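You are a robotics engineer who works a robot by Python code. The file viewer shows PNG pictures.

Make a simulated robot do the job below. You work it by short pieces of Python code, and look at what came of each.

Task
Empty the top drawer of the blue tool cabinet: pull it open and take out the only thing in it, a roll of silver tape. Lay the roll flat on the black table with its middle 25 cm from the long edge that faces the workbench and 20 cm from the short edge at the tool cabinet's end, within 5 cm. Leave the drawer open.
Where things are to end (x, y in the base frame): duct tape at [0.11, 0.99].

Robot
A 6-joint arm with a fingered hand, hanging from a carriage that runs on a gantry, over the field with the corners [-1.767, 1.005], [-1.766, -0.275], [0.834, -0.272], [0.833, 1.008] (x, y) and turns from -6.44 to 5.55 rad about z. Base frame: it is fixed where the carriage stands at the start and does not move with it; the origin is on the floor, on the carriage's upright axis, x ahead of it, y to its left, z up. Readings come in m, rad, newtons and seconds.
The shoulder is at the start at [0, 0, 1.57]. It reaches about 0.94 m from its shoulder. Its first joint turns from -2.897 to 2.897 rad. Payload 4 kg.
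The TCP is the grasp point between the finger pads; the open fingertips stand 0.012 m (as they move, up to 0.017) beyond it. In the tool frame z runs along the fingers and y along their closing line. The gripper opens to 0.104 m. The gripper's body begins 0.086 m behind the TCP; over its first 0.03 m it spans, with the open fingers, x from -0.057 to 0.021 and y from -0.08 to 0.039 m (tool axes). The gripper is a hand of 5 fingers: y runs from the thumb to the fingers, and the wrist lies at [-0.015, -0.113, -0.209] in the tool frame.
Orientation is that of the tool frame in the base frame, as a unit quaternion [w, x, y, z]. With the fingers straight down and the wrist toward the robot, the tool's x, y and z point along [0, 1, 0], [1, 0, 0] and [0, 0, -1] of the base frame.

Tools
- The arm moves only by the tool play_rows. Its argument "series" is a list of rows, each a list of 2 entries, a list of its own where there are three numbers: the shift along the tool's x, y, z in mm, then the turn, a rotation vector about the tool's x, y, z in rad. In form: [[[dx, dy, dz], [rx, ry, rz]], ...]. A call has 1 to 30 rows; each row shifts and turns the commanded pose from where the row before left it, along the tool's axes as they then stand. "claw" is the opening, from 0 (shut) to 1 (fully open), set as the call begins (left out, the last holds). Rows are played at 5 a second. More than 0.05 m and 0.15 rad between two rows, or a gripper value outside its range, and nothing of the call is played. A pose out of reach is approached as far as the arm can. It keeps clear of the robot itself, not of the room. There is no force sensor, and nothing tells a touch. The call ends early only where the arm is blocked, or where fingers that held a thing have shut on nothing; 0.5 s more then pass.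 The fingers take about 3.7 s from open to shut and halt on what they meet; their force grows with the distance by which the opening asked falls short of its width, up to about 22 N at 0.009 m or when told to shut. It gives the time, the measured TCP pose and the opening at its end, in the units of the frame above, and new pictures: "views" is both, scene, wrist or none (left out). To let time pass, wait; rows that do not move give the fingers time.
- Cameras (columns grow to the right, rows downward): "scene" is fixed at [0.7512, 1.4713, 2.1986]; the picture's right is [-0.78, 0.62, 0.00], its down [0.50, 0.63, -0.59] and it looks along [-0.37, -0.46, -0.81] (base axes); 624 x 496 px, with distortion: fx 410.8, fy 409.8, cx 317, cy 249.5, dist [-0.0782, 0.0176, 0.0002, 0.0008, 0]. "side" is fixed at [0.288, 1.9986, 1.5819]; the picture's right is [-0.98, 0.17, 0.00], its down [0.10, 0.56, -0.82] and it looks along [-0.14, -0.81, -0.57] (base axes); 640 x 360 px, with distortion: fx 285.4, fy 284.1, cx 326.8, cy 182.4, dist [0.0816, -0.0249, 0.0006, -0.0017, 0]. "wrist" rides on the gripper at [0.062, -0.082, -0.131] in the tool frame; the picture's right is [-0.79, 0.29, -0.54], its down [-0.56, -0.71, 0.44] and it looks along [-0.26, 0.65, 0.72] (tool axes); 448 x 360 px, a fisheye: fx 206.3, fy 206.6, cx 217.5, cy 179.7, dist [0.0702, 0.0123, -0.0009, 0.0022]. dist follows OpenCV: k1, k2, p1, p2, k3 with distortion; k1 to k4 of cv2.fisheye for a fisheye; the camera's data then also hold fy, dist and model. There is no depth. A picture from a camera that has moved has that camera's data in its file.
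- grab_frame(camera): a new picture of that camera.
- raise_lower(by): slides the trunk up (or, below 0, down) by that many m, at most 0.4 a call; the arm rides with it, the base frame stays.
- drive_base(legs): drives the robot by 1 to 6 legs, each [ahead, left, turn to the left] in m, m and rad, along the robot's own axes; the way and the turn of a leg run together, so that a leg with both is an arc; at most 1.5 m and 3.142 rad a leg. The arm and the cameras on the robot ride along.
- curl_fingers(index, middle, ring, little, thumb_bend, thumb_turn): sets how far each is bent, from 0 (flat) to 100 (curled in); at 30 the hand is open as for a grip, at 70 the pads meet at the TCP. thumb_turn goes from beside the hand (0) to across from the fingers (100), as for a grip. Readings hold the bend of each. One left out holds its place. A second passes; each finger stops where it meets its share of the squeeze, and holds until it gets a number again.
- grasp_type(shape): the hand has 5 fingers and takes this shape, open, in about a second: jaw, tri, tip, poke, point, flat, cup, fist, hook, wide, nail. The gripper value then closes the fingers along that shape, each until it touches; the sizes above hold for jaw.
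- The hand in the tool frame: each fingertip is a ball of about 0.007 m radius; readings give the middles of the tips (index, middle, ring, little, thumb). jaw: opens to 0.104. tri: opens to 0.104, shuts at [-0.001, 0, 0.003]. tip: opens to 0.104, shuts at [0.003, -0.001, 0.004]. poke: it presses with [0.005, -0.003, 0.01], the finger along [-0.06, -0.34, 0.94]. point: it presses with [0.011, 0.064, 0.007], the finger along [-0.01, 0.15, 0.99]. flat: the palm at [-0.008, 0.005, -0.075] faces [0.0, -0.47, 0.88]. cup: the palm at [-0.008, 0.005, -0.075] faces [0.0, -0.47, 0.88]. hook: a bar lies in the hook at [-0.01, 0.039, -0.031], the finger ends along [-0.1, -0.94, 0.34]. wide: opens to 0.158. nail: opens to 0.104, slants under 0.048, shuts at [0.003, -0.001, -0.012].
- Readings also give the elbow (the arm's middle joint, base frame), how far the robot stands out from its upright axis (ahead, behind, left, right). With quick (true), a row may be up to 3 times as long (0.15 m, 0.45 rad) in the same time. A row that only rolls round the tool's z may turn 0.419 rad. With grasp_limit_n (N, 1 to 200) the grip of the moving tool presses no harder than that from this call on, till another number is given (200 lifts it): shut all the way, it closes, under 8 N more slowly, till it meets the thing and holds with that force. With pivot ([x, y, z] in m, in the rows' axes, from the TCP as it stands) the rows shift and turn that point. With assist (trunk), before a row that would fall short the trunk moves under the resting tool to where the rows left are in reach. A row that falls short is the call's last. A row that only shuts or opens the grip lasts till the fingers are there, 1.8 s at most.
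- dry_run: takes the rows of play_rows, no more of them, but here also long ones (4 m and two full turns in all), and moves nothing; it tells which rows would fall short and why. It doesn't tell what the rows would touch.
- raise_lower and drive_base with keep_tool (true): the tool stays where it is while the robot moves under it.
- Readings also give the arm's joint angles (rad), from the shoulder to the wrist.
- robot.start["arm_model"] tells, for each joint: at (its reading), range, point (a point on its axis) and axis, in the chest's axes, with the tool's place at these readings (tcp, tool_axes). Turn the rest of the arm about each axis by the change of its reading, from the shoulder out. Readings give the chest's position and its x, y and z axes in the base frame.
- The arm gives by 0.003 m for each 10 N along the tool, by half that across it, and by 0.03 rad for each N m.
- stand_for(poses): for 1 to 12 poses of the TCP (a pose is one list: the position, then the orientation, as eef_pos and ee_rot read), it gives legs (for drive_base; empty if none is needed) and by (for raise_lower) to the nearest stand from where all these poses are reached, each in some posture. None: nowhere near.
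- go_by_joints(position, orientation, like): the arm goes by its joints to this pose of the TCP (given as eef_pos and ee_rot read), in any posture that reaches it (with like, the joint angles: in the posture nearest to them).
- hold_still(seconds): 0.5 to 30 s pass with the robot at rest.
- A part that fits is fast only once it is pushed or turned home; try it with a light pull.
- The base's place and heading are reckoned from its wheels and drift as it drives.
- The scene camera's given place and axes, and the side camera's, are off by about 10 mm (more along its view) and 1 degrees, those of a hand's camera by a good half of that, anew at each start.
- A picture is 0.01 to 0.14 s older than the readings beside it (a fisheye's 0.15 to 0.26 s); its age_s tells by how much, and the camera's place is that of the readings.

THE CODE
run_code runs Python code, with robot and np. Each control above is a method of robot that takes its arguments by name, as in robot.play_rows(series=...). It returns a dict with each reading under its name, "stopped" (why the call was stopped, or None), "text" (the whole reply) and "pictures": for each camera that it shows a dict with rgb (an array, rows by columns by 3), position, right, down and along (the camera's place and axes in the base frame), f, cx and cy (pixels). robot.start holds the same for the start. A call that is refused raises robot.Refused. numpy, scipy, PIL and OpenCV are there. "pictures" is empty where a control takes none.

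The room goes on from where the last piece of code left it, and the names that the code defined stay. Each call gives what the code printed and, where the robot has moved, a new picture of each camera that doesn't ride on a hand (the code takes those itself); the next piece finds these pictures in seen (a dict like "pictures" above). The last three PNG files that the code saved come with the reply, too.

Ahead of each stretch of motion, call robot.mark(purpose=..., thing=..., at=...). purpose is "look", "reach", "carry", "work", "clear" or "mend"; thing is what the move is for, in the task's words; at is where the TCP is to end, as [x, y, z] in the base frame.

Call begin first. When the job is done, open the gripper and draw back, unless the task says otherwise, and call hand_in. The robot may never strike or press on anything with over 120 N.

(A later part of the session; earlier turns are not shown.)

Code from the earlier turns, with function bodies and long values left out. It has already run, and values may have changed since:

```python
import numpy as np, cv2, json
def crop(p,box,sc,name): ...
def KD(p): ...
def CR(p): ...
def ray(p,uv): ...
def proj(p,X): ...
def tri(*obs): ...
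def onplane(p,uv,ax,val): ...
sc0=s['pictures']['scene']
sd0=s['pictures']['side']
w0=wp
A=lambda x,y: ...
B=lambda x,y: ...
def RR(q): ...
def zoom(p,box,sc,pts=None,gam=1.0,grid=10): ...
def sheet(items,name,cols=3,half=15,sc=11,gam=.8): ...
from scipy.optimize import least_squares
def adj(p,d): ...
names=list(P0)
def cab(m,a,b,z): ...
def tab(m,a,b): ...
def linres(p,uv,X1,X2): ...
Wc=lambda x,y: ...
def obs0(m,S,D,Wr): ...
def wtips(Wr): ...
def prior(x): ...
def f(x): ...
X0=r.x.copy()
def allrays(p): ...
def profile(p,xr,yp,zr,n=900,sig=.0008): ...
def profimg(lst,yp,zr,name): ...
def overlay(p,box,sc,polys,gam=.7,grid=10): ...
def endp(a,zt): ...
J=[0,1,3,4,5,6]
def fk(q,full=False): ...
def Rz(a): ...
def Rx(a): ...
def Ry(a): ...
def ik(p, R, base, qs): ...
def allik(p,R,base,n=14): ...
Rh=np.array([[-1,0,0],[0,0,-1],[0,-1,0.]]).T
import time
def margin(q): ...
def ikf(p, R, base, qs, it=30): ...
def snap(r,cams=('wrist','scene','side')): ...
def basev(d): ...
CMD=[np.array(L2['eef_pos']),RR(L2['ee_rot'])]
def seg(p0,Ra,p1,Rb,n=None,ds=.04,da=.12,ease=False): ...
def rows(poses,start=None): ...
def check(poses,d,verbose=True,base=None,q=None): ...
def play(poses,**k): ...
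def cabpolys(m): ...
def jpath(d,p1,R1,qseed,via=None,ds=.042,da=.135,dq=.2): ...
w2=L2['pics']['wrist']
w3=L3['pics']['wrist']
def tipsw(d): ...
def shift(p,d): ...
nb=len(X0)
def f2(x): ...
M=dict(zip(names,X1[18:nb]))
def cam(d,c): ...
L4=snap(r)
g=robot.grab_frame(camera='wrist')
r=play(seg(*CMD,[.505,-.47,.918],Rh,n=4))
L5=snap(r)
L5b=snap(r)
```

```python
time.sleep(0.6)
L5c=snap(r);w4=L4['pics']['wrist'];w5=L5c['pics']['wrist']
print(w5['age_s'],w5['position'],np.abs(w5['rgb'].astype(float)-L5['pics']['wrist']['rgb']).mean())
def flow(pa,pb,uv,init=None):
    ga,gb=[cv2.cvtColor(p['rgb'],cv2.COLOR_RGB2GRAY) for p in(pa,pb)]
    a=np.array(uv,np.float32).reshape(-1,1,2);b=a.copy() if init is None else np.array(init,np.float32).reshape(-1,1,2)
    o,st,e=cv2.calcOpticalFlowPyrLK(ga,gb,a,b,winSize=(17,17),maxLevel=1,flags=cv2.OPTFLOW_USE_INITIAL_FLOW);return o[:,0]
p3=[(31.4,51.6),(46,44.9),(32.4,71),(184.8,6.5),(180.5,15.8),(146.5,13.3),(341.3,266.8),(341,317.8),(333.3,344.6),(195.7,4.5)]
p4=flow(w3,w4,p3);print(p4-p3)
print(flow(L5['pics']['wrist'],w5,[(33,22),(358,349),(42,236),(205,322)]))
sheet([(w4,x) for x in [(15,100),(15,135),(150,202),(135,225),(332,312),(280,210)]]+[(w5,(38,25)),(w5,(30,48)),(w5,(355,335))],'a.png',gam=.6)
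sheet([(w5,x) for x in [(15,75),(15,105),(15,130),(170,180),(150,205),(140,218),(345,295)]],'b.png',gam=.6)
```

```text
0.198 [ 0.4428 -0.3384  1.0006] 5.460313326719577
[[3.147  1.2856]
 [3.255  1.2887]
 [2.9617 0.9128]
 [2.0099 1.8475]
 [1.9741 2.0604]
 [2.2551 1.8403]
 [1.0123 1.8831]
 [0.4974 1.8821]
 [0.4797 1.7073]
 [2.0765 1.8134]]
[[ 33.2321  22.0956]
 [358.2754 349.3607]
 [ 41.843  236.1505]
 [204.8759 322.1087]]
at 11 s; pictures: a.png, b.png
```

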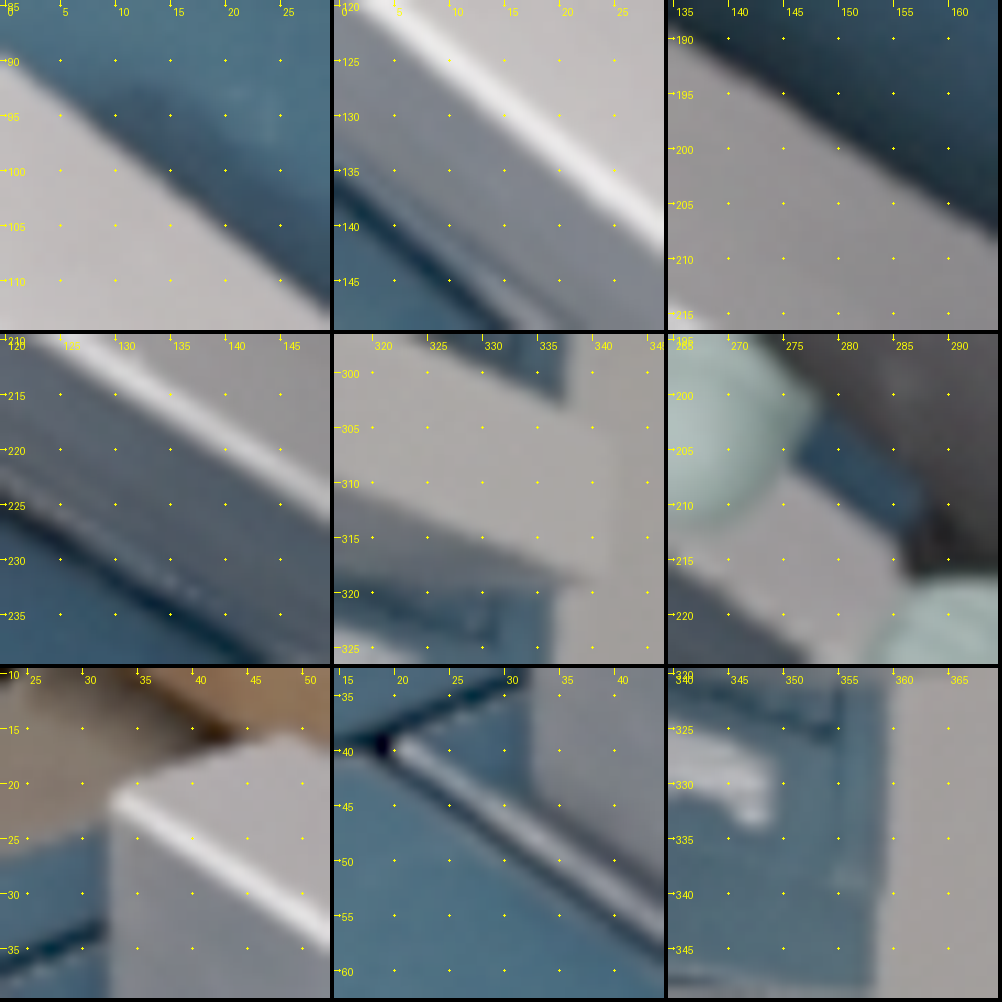

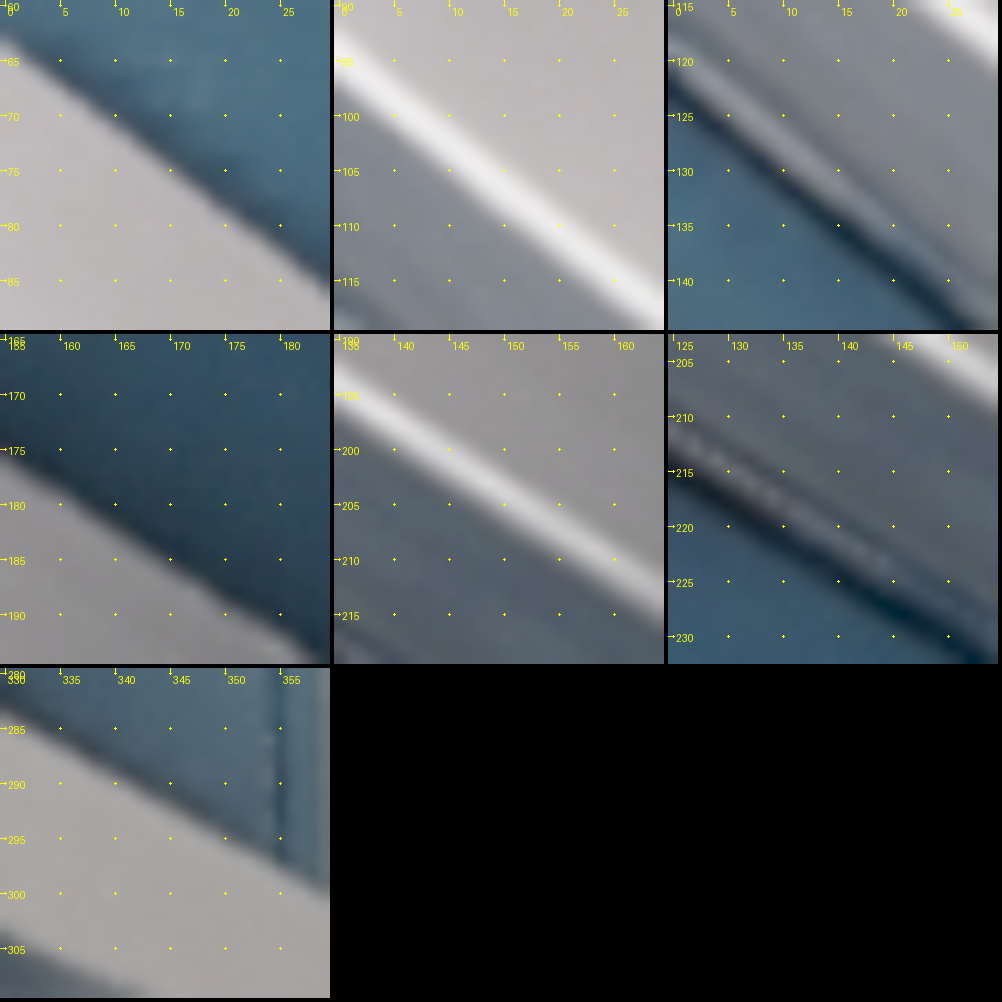

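```python
def f3(x):
    m=dict(zip(names,x[18:nb]));e=x[nb:];dw=x[12:18]
    Wa=shift(adj(w0,dw),e[0:6]);Wb=shift(adj(w2,dw),e[6:12]);Wd=shift(adj(w4,dw),e[12:18]);We=shift(adj(w5,dw),e[18:24]);fy=e[24]
    r_=obs0(m,adj(sc0,x[:6]),adj(sd0,x[6:12]),Wa)+wtips(adj(w0,dw))+prior(x)
    r_+=list(e[:24]/np.array([.003,.003,.0007,.002,.002,.003]+[.0007]*3+[.002]*3+[.0007]*3+[.002]*3+[.001,.003,.0015]+[.004]*3))
    r_+=list((proj(adj(w4,dw),tipsw(L4)[:4])-[(233,176.5),(246.3,190),(265.7,205.6),(285.3,232.3)]).ravel()/1.)
    W=m['W']/2;h=m['hw']/2;hy=m['hy'];hh=m['hh']
    O=[(Wb,(348.5,296.3),cab(m,W,0,m['zt'])),(Wb,(187.3,298.6),cab(m,W,0,m['zb'])),(Wb,(199,306.8),cab(m,h,hy,m['h6t'])),
       (Wb,(323.8,314),cab(m,h,hy,m['h1t'])),(Wb,(314.4,314.3),cab(m,h,hy,m['h1t']-hh)),(Wb,(330.5,316.8),cab(m,h,fy,m['h1t'])),
       (Wb,(291,314.4),cab(m,h,hy,m['h2t'])),(Wb,(283.5,314.4),cab(m,h,hy,m['h2t']-hh)),(Wb,(298.3,317.2),cab(m,h,fy,m['h2t'])),
       (We,(32.6,20.8),cab(m,-h,hy,m['h2t'])),(We,(48.7,15.3),cab(m,-h,hy,m['h2t']-hh)),(We,(32.5,43.3),cab(m,-h,fy,m['h2t'])),(We,(358,349.4),cab(m,W,0,m['zt']))]
    O+=[(Wd,uv,X) for uv,X in zip(p4,[cab(m,-h,hy,m['h2t']),cab(m,-h,hy,m['h2t']-hh),cab(m,-h,fy,m['h2t']),cab(m,-h,hy,m['h6t']),cab(m,-h,fy,m['h6t']),cab(m,-h,hy,m['h5t']),cab(m,h,hy,m['h2t']),cab(m,h,hy,m['h1t']),cab(m,W,0,m['zt']),cab(m,-W,0,m['zb'])])]
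    for p,uv,X in O: r_+=list((proj(p,X)[0]-uv)/.5)
    L=lambda y,z:(cab(m,-1,y,z),cab(m,1,y,z))
    lo,hi,bk=L(hy,m['h1t']-hh),L(hy,m['h1t']),L(fy,m['h1t'])
    for p,uv,l in [(Wd,(10,97.5),lo),(Wd,(150,199.5),lo),(Wd,(335,302.3),lo),(Wd,(15,129.5),hi),(Wd,(135,216),hi),(Wd,(15,144.8),bk),(Wd,(282,210.8),L(hy,m['h2t']-hh)),(Wd,(270,219.2),L(hy,m['h2t'])),
       (We,(10,70.8),lo),(We,(170,185.3),lo),(We,(345,292),lo),(We,(15,106.7),hi),(We,(150,203.7),hi),(We,(15,128),bk),(We,(140,218.3),bk)]:
        r_+=[v/.5 for v in linres(p,uv,*l)]
    return np.array(r_)
r3=least_squares(f3,np.r_[X0,np.zeros(25)],loss='soft_l1')
sd=np.sqrt(np.diag(np.linalg.inv(r3.jac.T@r3.jac)));X1=r3.x;M=dict(zip(names,X1[18:nb]))
print(X1[:18].reshape(3,6));print(X1[nb:],sd[-1])
print([(n,round(float(v),4),round(float(e),4)) for n,v,e in zip(names,X1[18:nb],sd[18:nb])])
print(np.round(r3.fun[-68:],1))
print('lip front',cab(M,0,M['hy'],M['h1t']-M['hh']),'face',cab(M,0,X1[-1],M['h1t']))
CAL={'scene':X1[:6],'side':X1[6:12],'wrist':X1[12:18]}
```

```text
[[-0.0004 -0.0052  0.0183 -0.0103 -0.0056 -0.0033]
 [-0.0175  0.0022 -0.0095  0.0015 -0.0069  0.0074]
 [-0.0045 -0.0042  0.0002  0.002   0.0001  0.0092]]
[-0.0005  0.0001 -0.0001 -0.0001 -0.0001 -0.0031  0.0002  0.0001 -0.0003
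  0.0007  0.001   0.0011  0.0001 -0.0002  0.0004 -0.0007 -0.0004  0.0004
 -0.0003  0.0001  0.0012  0.0003  0.0019 -0.0015  0.0039] 0.0015087276235289698
[('cx', 0.5138, 0.0013), ('cy', -0.5174, 0.0024), ('yaw', -0.0002, 0.0029), ('W', 0.6742, 0.003), ('Dp', 0.4487, 0.0055), ('zt', 0.9707, 0.0019), ('zb', 0.1257, 0.0056), ('hw', 0.582, 0.0024), ('hy', 0.0355, 0.0012), ('h1t', 0.9294, 0.0018), ('hh', 0.0238, 0.0004), ('h2t', 0.8363, 0.0021), ('h5t', 0.5583, 0.0036), ('h6t', 0.3514, 0.0041), ('tx', 0.2966, 0.0033), ('ty', 0.7694, 0.006), ('tz', 0.851, 0.0059), ('tyaw', -0.0001, 0.0031), ('tL', 1.5634, 0.01), ('tW', 0.9002, 0.0056), ('rim', 0.025, 0.0017), ('bx', 0.0354, 0.0035), ('by', -0.3508, 0.0085), ('bz', 0.883, 0.0055), ('bt', 0.0477, 0.0037), ('rx', -2.9504, 0.0147), ('ry', -0.9577, 0.0147), ('rx2', 1.6359, 0.0071), ('ryaw', -0.0029, 0.0046)]
[-0.1  0.2 -0.7  0.6 -0.4 -2.5  1.  -0.8 -0.5  0.3  0.3 -0.   1.6 -0.6
 -0.1  0.2 -0.1 -0.1 -0.2 -0.2  0.1  0.3 -0.1  0.  -0.1 -1.  -1.1  0.4
  0.1 -0.1  1.8 -0.  -0.   0.  -0.6 -0.3  0.3  0.4  0.7  1.   0.1 -0.1
 -1.1  0.3  0.1 -0.1 -0.4 -0.1 -0.3  0.1  0.5 -1.1  0.6  0.1  0.3 -0.1
 -0.9 -1.8  1.3 -1.6  1.8  0.6  0.2 -0.1 -0.9 -1.9  0.8  1.4]
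lip front [ 0.5138 -0.4819  0.9056] face [ 0.5138 -0.5135  0.9294]
at 11 s; pictures: none, as the robot has not moved
```

```python
P=lambda y,z,x=.505:(np.array([x,y,z]),Rh)
robot.mark(purpose='reach',thing='handle of the top drawer of the blue tool cabinet',at=[0.505,-0.5145,0.938])
path=[P(-.475,.918),P(-.482,.918),P(-.490,.918),P(-.498,.918),P(-.505,.918),P(-.510,.9195),P(-.5135,.923),P(-.5145,.928),P(-.5145,.933),P(-.5145,.938)]
r=play(path)
L6=snap(r);print(tipsw(L6))
overlay(cam(L6,'wrist'),(0,0,448,360),2.6,cabpolys(M),grid=50).save('a.png')
```

```text
time_s: 13.8
eef_pos: [0.5044, -0.512, 0.9368]
ee_rot: [-0.004, 0.0, 0.708, -0.706]
finger_gap: 0.0347
shape: fingers
bend: [59.0, 52.0, 58.0, 41.0, 78.0, 13.0]
fingertips: [[0.0086, 0.0333, -0.0177], [-0.0095, 0.037, -0.0102], [-0.0288, 0.03, -0.0161], [-0.0517, 0.0435, -0.0131], [0.0485, 0.0477, -0.0425]]
joint angles: [1.072, 0.358, 0.0, 0.733, 0.408, -0.216, -2.916]
elbow: [0.4189, -0.0551, 1.2294]
joints allow a turn about the tool's z of: [1.047, -0.175]
trunk travel left (down, up): [-0.52, 0.078]
robot x, y, heading: [0.3415, 0.0892, 0.003]
stands out: [0.304, 0.096, 0.096, 0.601]
chest position: [0.3411, 0.0891, 1.5705]
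chest axes: [[1.0, 0.0, -0.0001], [0.0, 1.0, 0.0003], [0.0001, -0.0003, 1.0]]
stopped None err [-0.0006  0.0025 -0.0012] [ 0.0028  0.0057 -0.0057]
[[ 0.4957 -0.4942  0.9036]
 [ 0.5137 -0.5017  0.8998]
 [ 0.5331 -0.496   0.9067]
 [ 0.5559 -0.4991  0.893 ]
 [ 0.4559 -0.4691  0.8895]]
at 14 s; pictures: scene, side, a.png
```

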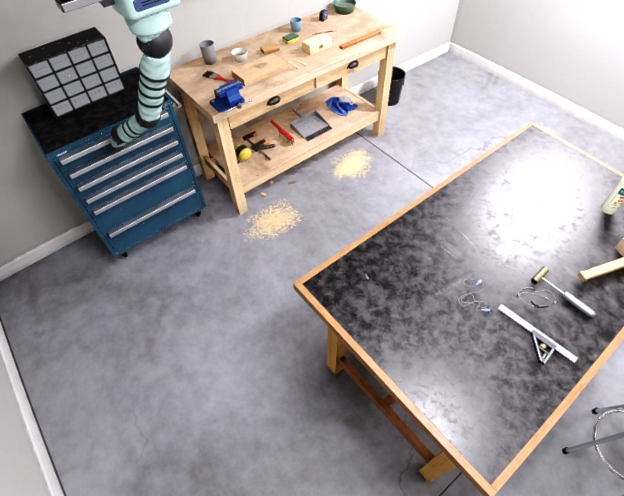

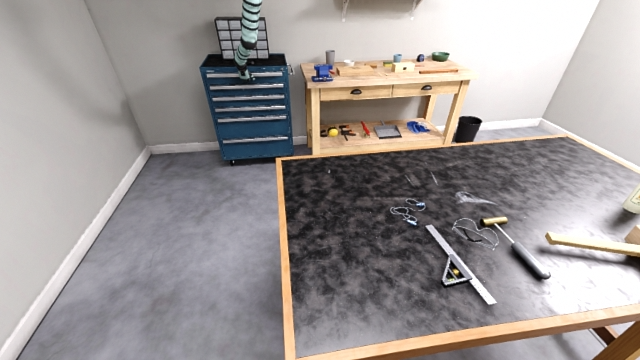

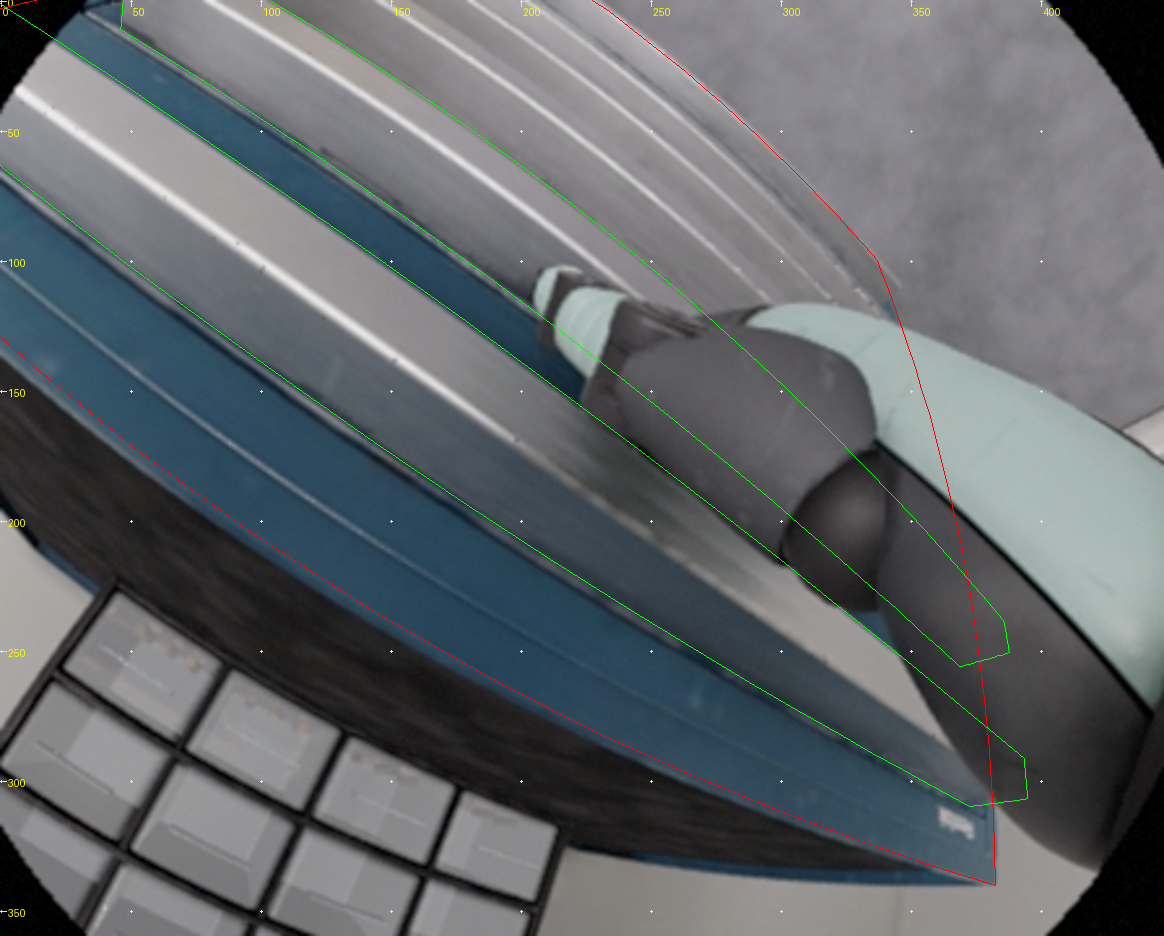

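```python
r=play([P(-.5135,.940),P(-.513,.942),P(-.513,.942)])
L7=snap(r);print(tipsw(L7))
overlay(cam(L7,'wrist'),(0,0,448,360),2.6,cabpolys(M),grid=50).save('a.png')
```

```text
time_s: 14.9
eef_pos: [0.5033, -0.5122, 0.9415]
ee_rot: [0.003, 0.0, -0.707, 0.707]
finger_gap: 0.0345
shape: fingers
bend: [59.0, 52.0, 58.0, 35.0, 78.0, 13.0]
fingertips: [[0.0093, 0.034, -0.0169], [-0.0095, 0.037, -0.0102], [-0.0288, 0.03, -0.0161], [-0.0542, 0.05, -0.0166], [0.0485, 0.0477, -0.0425]]
joint angles: [1.072, 0.344, 0.0, 0.771, 0.408, -0.234, -2.927]
elbow: [0.4161, -0.0523, 1.2269]
joints allow a turn about the tool's z of: [1.047, -0.175]
trunk travel left (down, up): [-0.52, 0.078]
robot x, y, heading: [0.3415, 0.0892, 0.003]
stands out: [0.304, 0.096, 0.096, 0.602]
chest position: [0.3411, 0.089, 1.5706]
chest axes: [[1.0, 0.0, -0.0002], [0.0, 1.0, 0.0001], [0.0002, -0.0001, 1.0]]
stopped None err [-0.0017  0.0008 -0.0005] [ 0.      0.0042 -0.0042]
[[ 0.4939 -0.4953  0.9075]
 [ 0.5127 -0.502   0.9045]
 [ 0.532  -0.4962  0.9114]
 [ 0.5574 -0.4958  0.8913]
 [ 0.4548 -0.4695  0.894 ]]
at 15 s; pictures: scene, side, a.png
```

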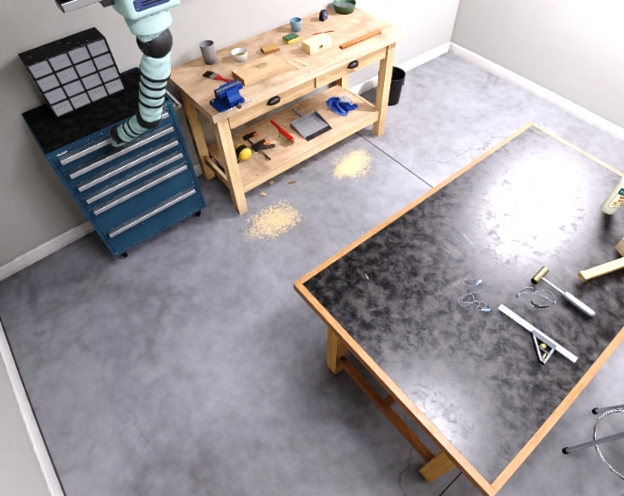

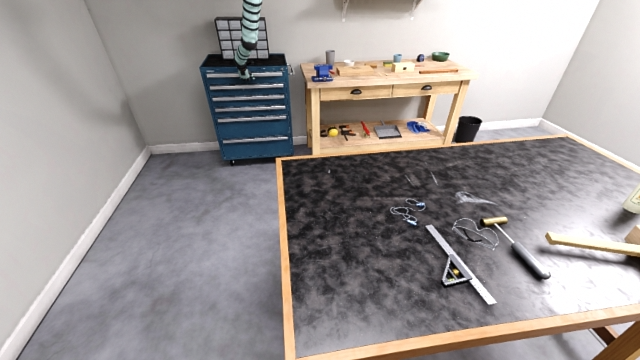

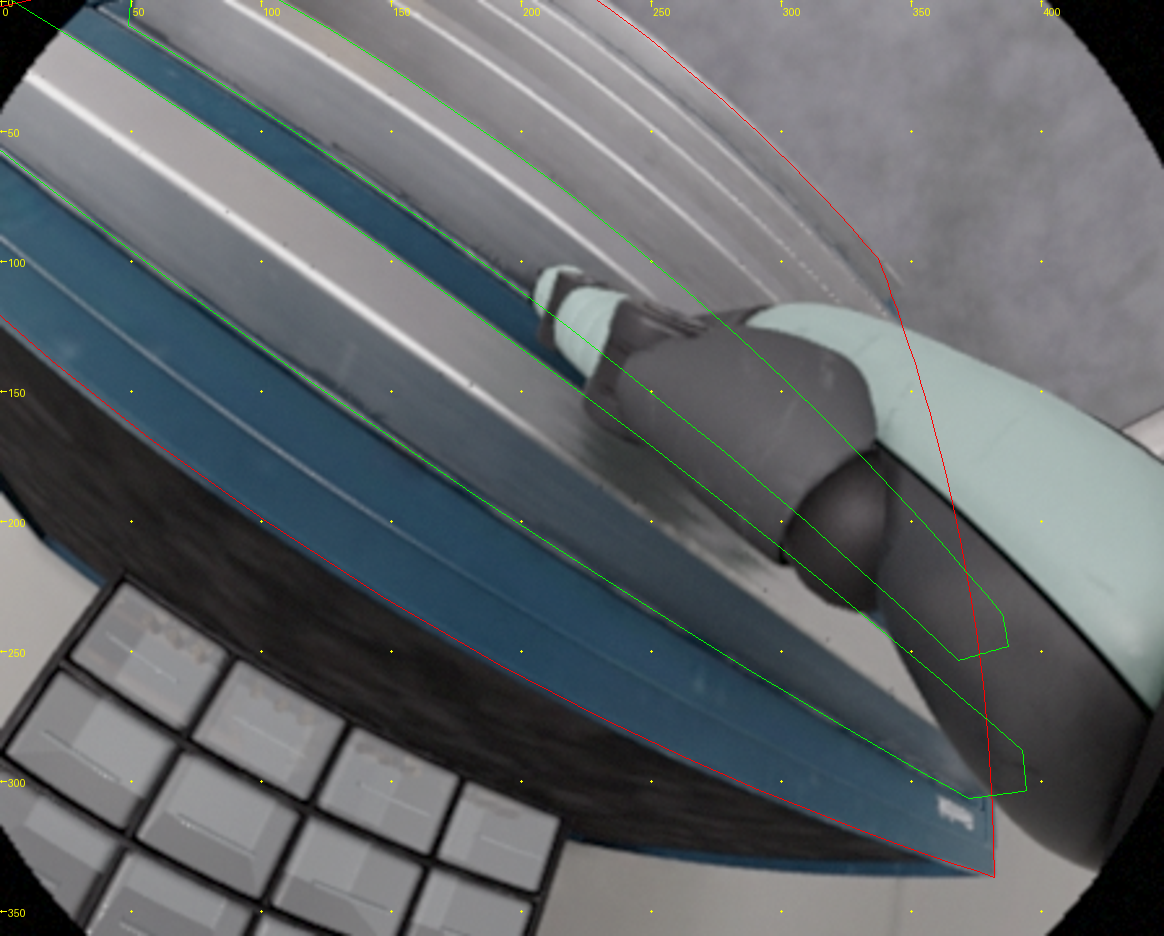

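```python
robot.mark(purpose='work',thing='top drawer of the blue tool cabinet',at=[0.505,-0.22,0.945])
ys=-.513+np.cumsum([.001,.003,.005,.008,.011,.014,.016,.016,.016,.016,.014,.010,.005])
r=play([P(y,.945) for y in ys])
L8=snap(r);print(tipsw(L8))
zoom(L8['pics']['wrist'],(0,0,448,360),2.6,grid=50,gam=.7).save('a.png')
zoom(L8['pics']['scene'],(20,70,220,230),5,grid=20,gam=.7).save('b.png')
```

```text
time_s: 17.9
eef_pos: [0.5036, -0.3785, 0.9452]
ee_rot: [0.003, -0.001, -0.705, 0.709]
finger_gap: 0.0344
shape: fingers
bend: [57.0, 52.0, 57.0, 28.0, 78.0, 13.0]
fingertips: [[0.0095, 0.0358, -0.0161], [-0.0095, 0.037, -0.0102], [-0.03, 0.0324, -0.0162], [-0.0557, 0.0557, -0.0195], [0.0485, 0.0477, -0.0425]]
joint angles: [0.815, -0.016, 0.0, 1.253, 0.641, -0.384, -2.899]
elbow: [0.3642, 0.0653, 1.1919]
joints allow a turn about the tool's z of: [1.571, 0.0]
trunk travel left (down, up): [-0.52, 0.078]
robot x, y, heading: [0.3415, 0.0892, 0.003]
stands out: [0.304, 0.1, 0.1, 0.468]
chest position: [0.3412, 0.0887, 1.5706]
chest axes: [[1.0, 0.0, -0.0001], [0.0, 1.0, -0.0003], [0.0001, 0.0003, 1.0]]
stopped None err [-0.0014 -0.0005  0.0002] [-0.0057  0.0028 -0.0057]
[[ 0.4941 -0.3625  0.9093]
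 [ 0.5131 -0.3686  0.9081]
 [ 0.5336 -0.3627  0.9126]
 [ 0.5593 -0.3596  0.8892]
 [ 0.4552 -0.336   0.8974]]
at 18 s; pictures: scene, side, a.png, b.png
```

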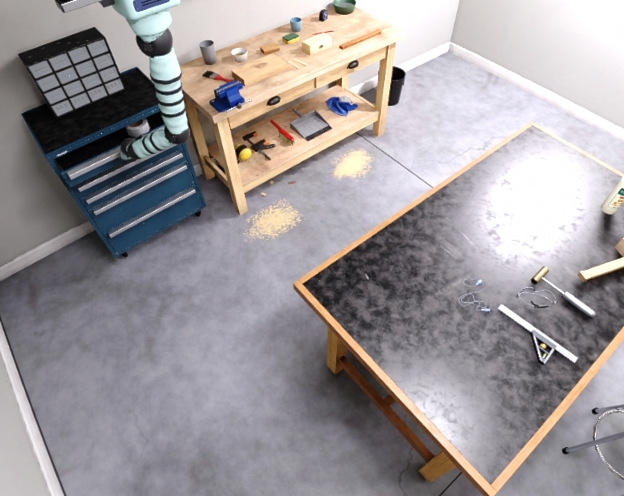

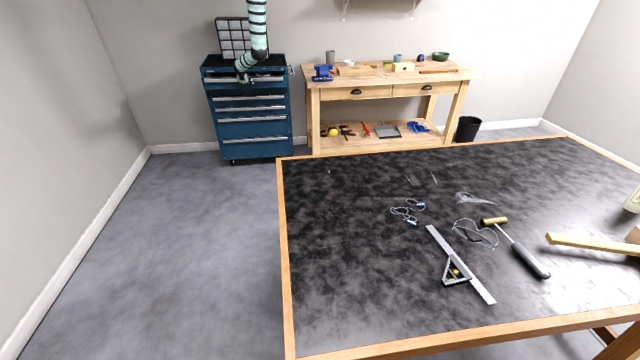

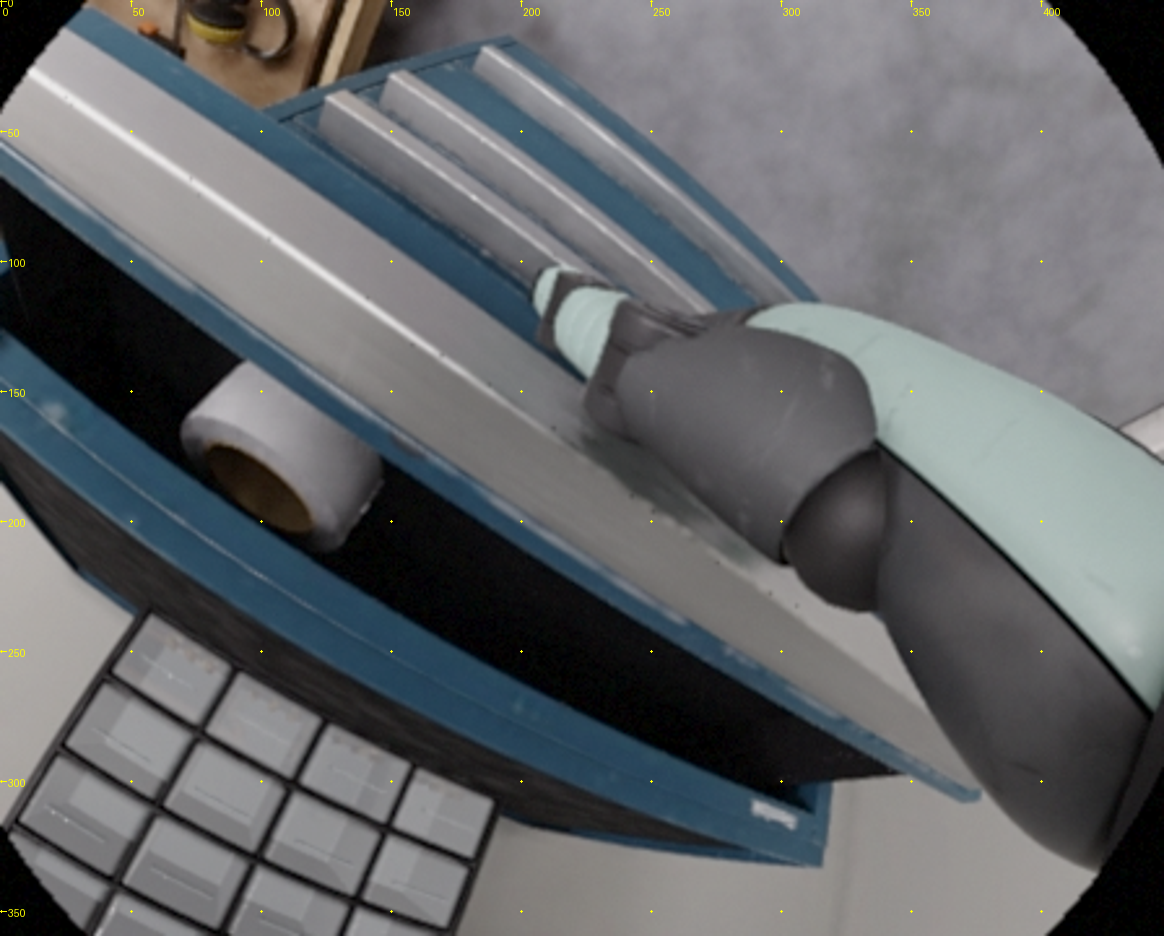

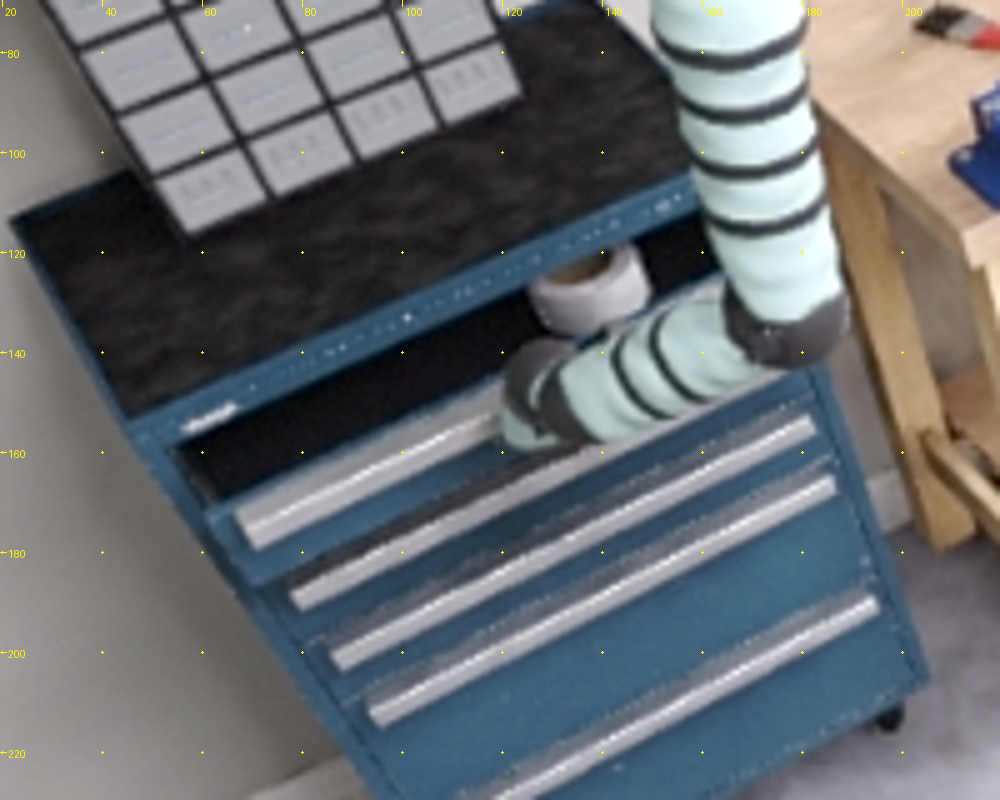

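```python
robot.mark(purpose='work',thing='top drawer of the blue tool cabinet',at=[0.505,-0.228,0.945])
ys=CMD[0][1]+np.cumsum([.005,.010,.015,.018,.019,.019,.018,.016,.013,.009,.005,.003])
r=play([P(y,.945) for y in ys])
L9=snap(r);print(tipsw(L9))
overlay(cam(L9,'wrist'),(0,0,448,360),2.6,cabpolys(M)[:1],grid=50).save('a.png')
zoom(L9['pics']['scene'],(20,70,220,230),5,grid=20,gam=.7).save('b.png')
```

```text
time_s: 20.5
eef_pos: [0.5033, -0.2291, 0.9457]
ee_rot: [0.002, 0.0, -0.705, 0.71]
finger_gap: 0.0345
shape: fingers
bend: [57.0, 52.0, 57.0, 28.0, 78.0, 13.0]
fingertips: [[0.0095, 0.0358, -0.0161], [-0.0095, 0.037, -0.0102], [-0.0281, 0.0312, -0.0157], [-0.0557, 0.0557, -0.0195], [0.0485, 0.0477, -0.0425]]
joint angles: [0.197, -0.227, 0.0, 1.417, 1.14, -0.52, -2.712]
elbow: [0.2929, 0.0991, 1.195]
joints allow a turn about the tool's z of: [1.571, -0.175]
trunk travel left (down, up): [-0.52, 0.078]
robot x, y, heading: [0.3415, 0.0892, 0.003]
stands out: [0.304, 0.12, 0.094, 0.318]
chest position: [0.3411, 0.0886, 1.5706]
chest axes: [[1.0, 0.0, -0.0001], [0.0, 1.0, -0.0005], [0.0001, 0.0005, 1.0]]
stopped None err [-0.0017 -0.0011  0.0007] [-0.0071  0.0028 -0.0028]
[[ 0.4937 -0.2132  0.9098]
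 [ 0.5127 -0.2192  0.9086]
 [ 0.5314 -0.2137  0.9143]
 [ 0.5589 -0.2102  0.8897]
 [ 0.4548 -0.1868  0.8978]]
at 21 s; pictures: scene, side, a.png, b.png
```

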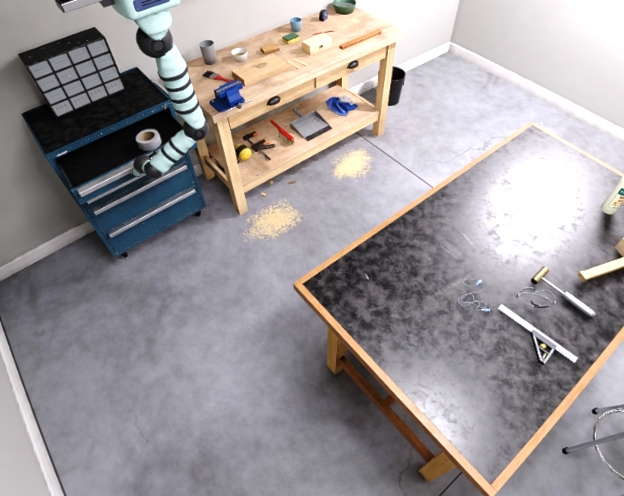

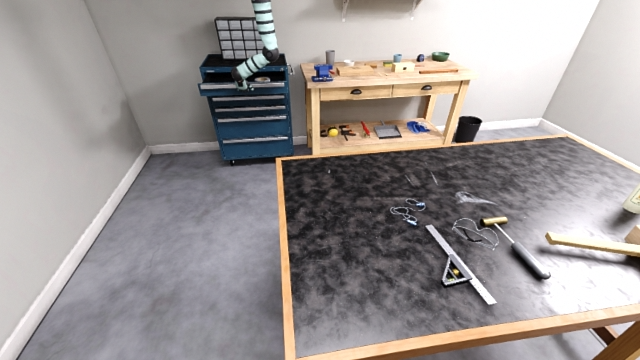

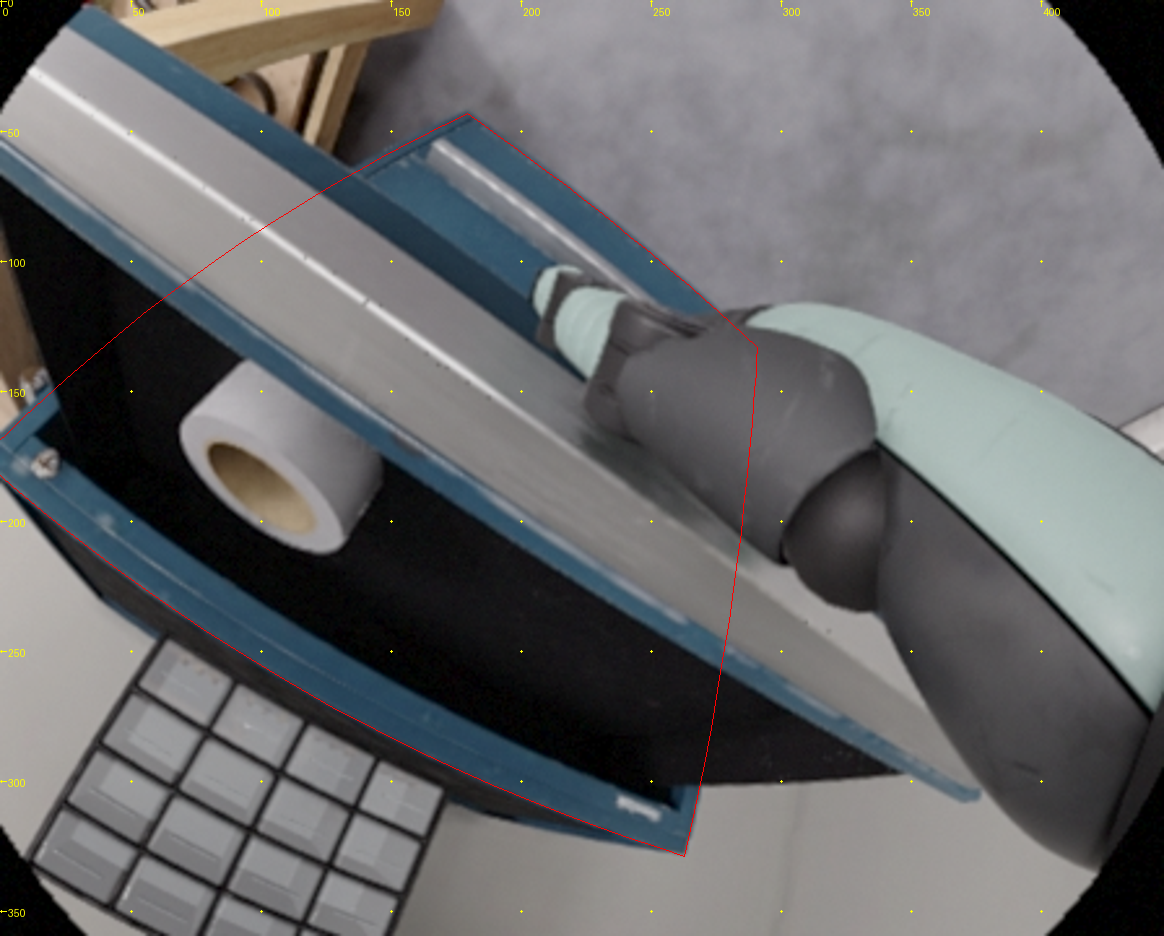

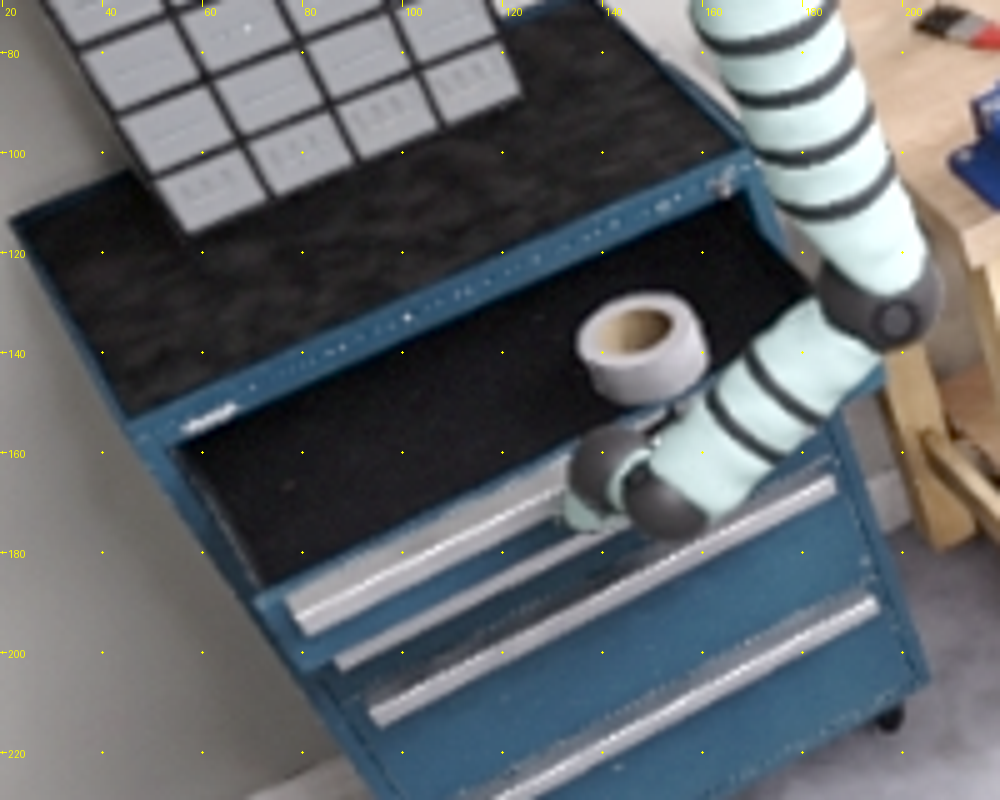

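```python
W9,S9,D9=cam(L9,'wrist'),cam(L9,'scene'),cam(L9,'side')
a26=lambda x,y:(x/2.6-.5,y/2.6-.5)
s5=lambda x,y:(20+x/5-.5,70+y/5-.5)
print(tri((W9,a26(259,489)),(S9,s5(636,331))))
def circ(c,R,z,n=37): 
    t=np.linspace(0,2*np.pi,n);return np.c_[c[0]+R*np.cos(t),c[1]+R*np.sin(t),np.full(n,z)]
def holepts(p,box,thr=14):
    a=cv2.resize(p['rgb'][box[1]:box[3],box[0]:box[2]].astype(np.float32),None,fx=6,fy=6,interpolation=cv2.INTER_CUBIC)
    a=cv2.GaussianBlur(a,(0,0),3);m=((a[...,0]-a[...,2])>thr).astype(np.uint8)
    c=max(cv2.findContours(m,cv2.RETR_EXTERNAL,cv2.CHAIN_APPROX_NONE)[0],key=cv2.contourArea)[:,0]
    return (c[::max(1,len(c)//30)]+.5)/6-.5+box[:2]
hw_=holepts(W9,(70,160,130,215),5);hs_=holepts(S9,(135,126,160,146),10)
def g(x):
    r_=[]
    for p,pts,w in((W9,hw_,1),(S9,hs_,.5)):
        r_+=[w*(np.linalg.norm(onplane(p,uv,2,x[2])[:2]-x[:2])-x[3]) for uv in pts]
    return r_
rr=least_squares(g,[.37,-.38,.9,.035]);print(rr.x,np.std(rr.fun))
T=rr.x
print([round(np.linalg.norm(onplane(W9,a26(*uv),2,T[2])[:2]-T[:2]),4) for uv in [(179,432),(200,478),(255,528),(320,553),(346,540)]])
print([round(np.linalg.norm(onplane(S9,s5(*uv),2,T[2])[:2]-T[:2]),4) for uv in [(577,342),(600,307),(650,292),(690,308)]])
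def rollp(c,zt,R=.053,r=.032,h=.048): return [(circ(c,R,zt),'red'),(circ(c,r,zt),'red'),(circ(c,R,zt-h),'lime')]
overlay(W9,(55,120,165,225),9,rollp(T,T[2],r=T[3])).save('a.png')
overlay(S9,(125,118,175,160),18,rollp(T,T[2],r=T[3])).save('b.png')
overlay(D9,(240,62,290,102),18,rollp(T,T[2],r=T[3])).save('c.png')
```

```text
(array([ 0.3842, -0.4101,  0.9001]), [0.0008, 0.0008])
[ 0.3851 -0.407   0.9021  0.0444] 0.0013565235097850782
[np.float64(0.0595), np.float64(0.0615), np.float64(0.0616), np.float64(0.0571), np.float64(0.0591)]
[np.float64(0.0608), np.float64(0.0651), np.float64(0.0642), np.float64(0.0591)]
at 21 s; pictures: a.png, b.png, c.png
```

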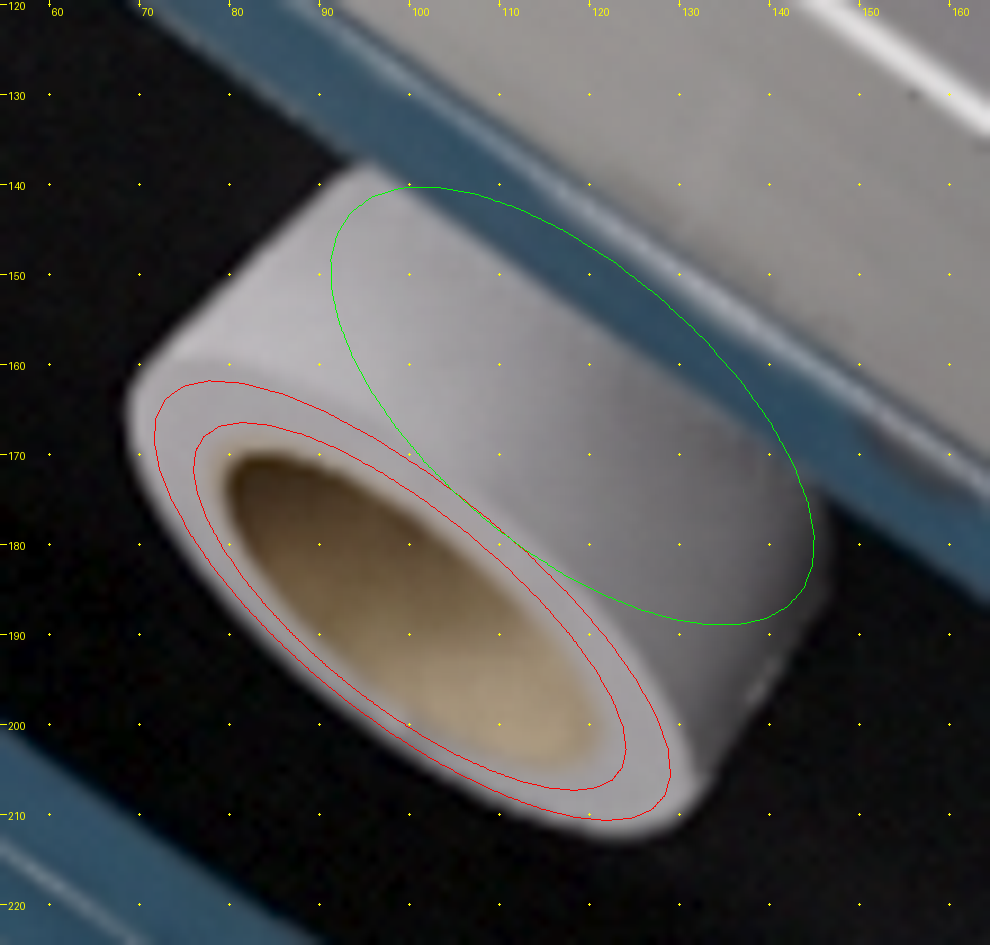

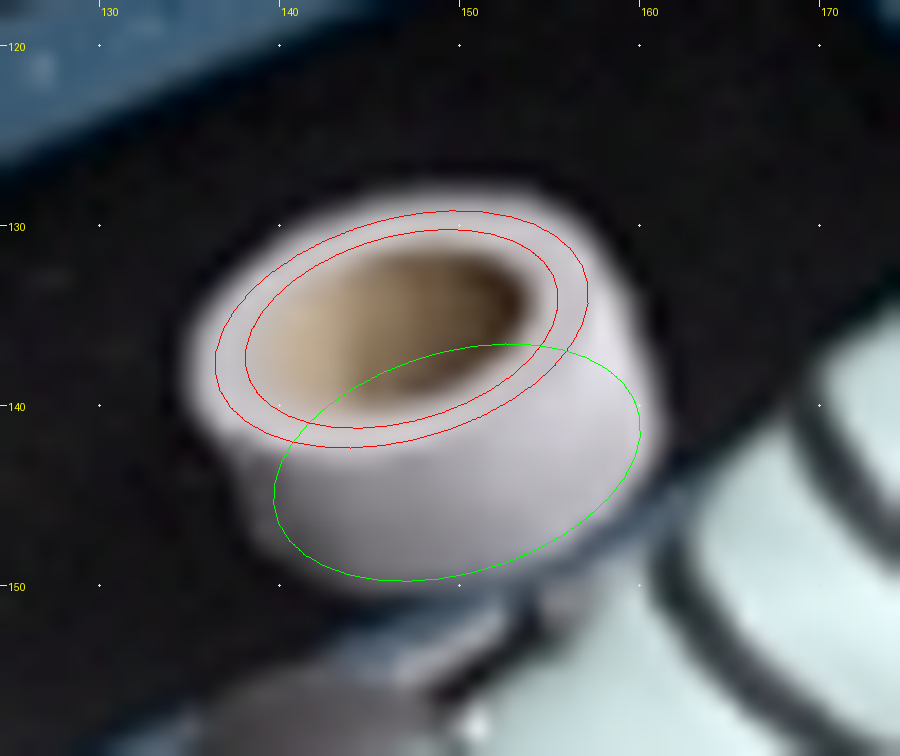

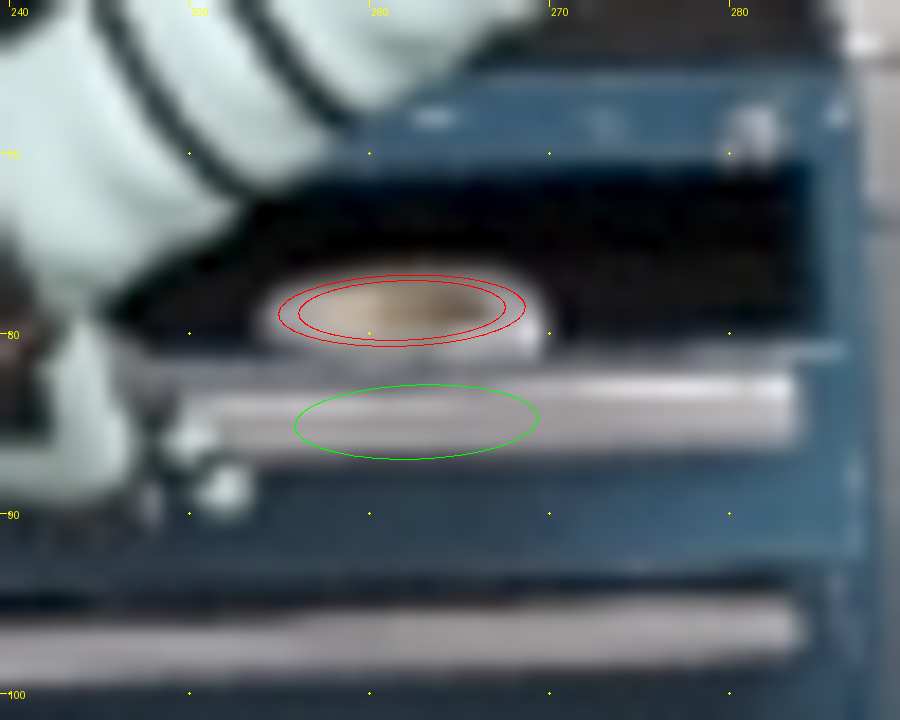

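```python
Rd=np.array([[0,1,0],[1,0,0],[0,0,-1.]]).T
def Rg(yaw,tilt=0.): return Rz(yaw)@Rd@Rx(tilt)
b9=basev(L9)
for tilt in (0,.1):
  print('tilt',tilt,'z',Rg(0,tilt)[:,2])
  for yaw in np.radians([0,-20,-40,-60,-90,-120,-140,-160,-180]):
    out=[]
    for z in (.88,1.02):
        q,e=ikf([.385,-.408,z],Rg(yaw,tilt),b9,np.array([1.5,.3,0,1.1,0,-.7,0]),60);out+=[np.round(q[J],2),round(margin(q),2),round(e,3)]
    print(round(np.degrees(yaw)),*out)
```

```text
tilt 0 z [ 0.  0. -1.]
0 [ 1.83  0.74  0.17 -0.92 -0.86 -1.13] 0.14 0.047 [ 1.86  0.73  0.64 -1.59 -0.96 -0.34] -0.12 0.0
-20 [ 1.84  0.63  0.34 -0.88 -0.68 -0.82] 0.3 0.0 [ 1.88  0.53  1.05 -1.54 -0.93  0.01] -0.07 0.0
-40 [ 1.82  0.36  0.84 -0.8  -0.71 -0.44] 0.67 0.0 [ 1.87  0.35  1.35 -1.35 -0.97  0.22] 0.12 0.0
-60 [ 1.73  0.2   1.09 -0.52 -0.7  -0.22] 0.95 0.0 [ 1.79  0.2   1.57 -0.98 -1.05  0.27] 0.49 0.0
-90 [ 1.48  0.11  1.23  0.07 -0.69  0.03] 1.19 0.0 [ 1.46  0.06  1.72  0.15 -1.14 -0.05] 0.84 0.0
-120 [ 1.23  0.2   1.09  0.66 -0.72  0.28] 0.81 0.0 [ 1.17  0.21  1.56  1.18 -1.02 -0.31] 0.28 0.0
-140 [ 1.14  0.36  0.84  0.92 -0.76  0.5 ] 0.54 0.0 [ 1.1   0.37  1.34  1.52 -0.94 -0.22] -0.05 0.0
-160 [ 1.11  0.6   0.37  0.99 -0.77  0.89] 0.34 0.0 [ 1.09  0.54  1.03  1.7  -0.93  0.  ] -0.24 0.0
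-180 [ 1.11  0.65  0.34  1.06 -1.01  1.13] 0.31 0.032 [ 1.1   0.74  0.6   1.73 -1.    0.38] -0.26 0.0
tilt 0.1 z [-0.0998  0.     -0.995 ]
0 [ 1.78  0.75  0.16 -0.82 -0.86 -1.15] 0.13 0.031 [ 1.82  0.7   0.74 -1.6  -1.04 -0.25] -0.14 0.0
-20 [ 1.79  0.56  0.52 -0.84 -0.81 -0.74] 0.48 0.0 [ 1.83  0.54  1.07 -1.54 -1.03  0.07] -0.08 0.0
-40 [ 1.77  0.37  0.87 -0.72 -0.81 -0.43] 0.74 0.0 [ 1.82  0.4   1.32 -1.37 -1.07  0.28] 0.1 0.0
-60 [ 1.69  0.24  1.08 -0.47 -0.81 -0.22] 1.0 0.0 [ 1.77  0.26  1.52 -1.03 -1.16  0.35] 0.43 0.0
-90 [ 1.49  0.16  1.19  0.06 -0.81  0.03] 1.16 0.0 [ 1.47  0.12  1.68  0.18 -1.25 -0.08] 0.75 0.0
-120 [ 1.28  0.23  1.09  0.59 -0.83  0.27] 0.87 0.0 [ 1.21  0.27  1.51  1.24 -1.13 -0.4 ] 0.23 0.0
-140 [ 1.2   0.35  0.89  0.85 -0.86  0.49] 0.61 0.0 [ 1.15  0.4   1.32  1.55 -1.05 -0.3 ] -0.08 0.0
-160 [ 1.16  0.53  0.57  0.96 -0.89  0.8 ] 0.5 0.0 [ 1.13  0.54  1.07  1.72 -1.02 -0.07] -0.26 0.0
-180 [ 1.2   0.94 -0.28  0.65 -0.74  1.53] -0.32 0.01 [ 1.14  0.7   0.73  1.77 -1.07  0.26] -0.31 0.0
at 21 s; pictures: none, as the robot has not moved
```

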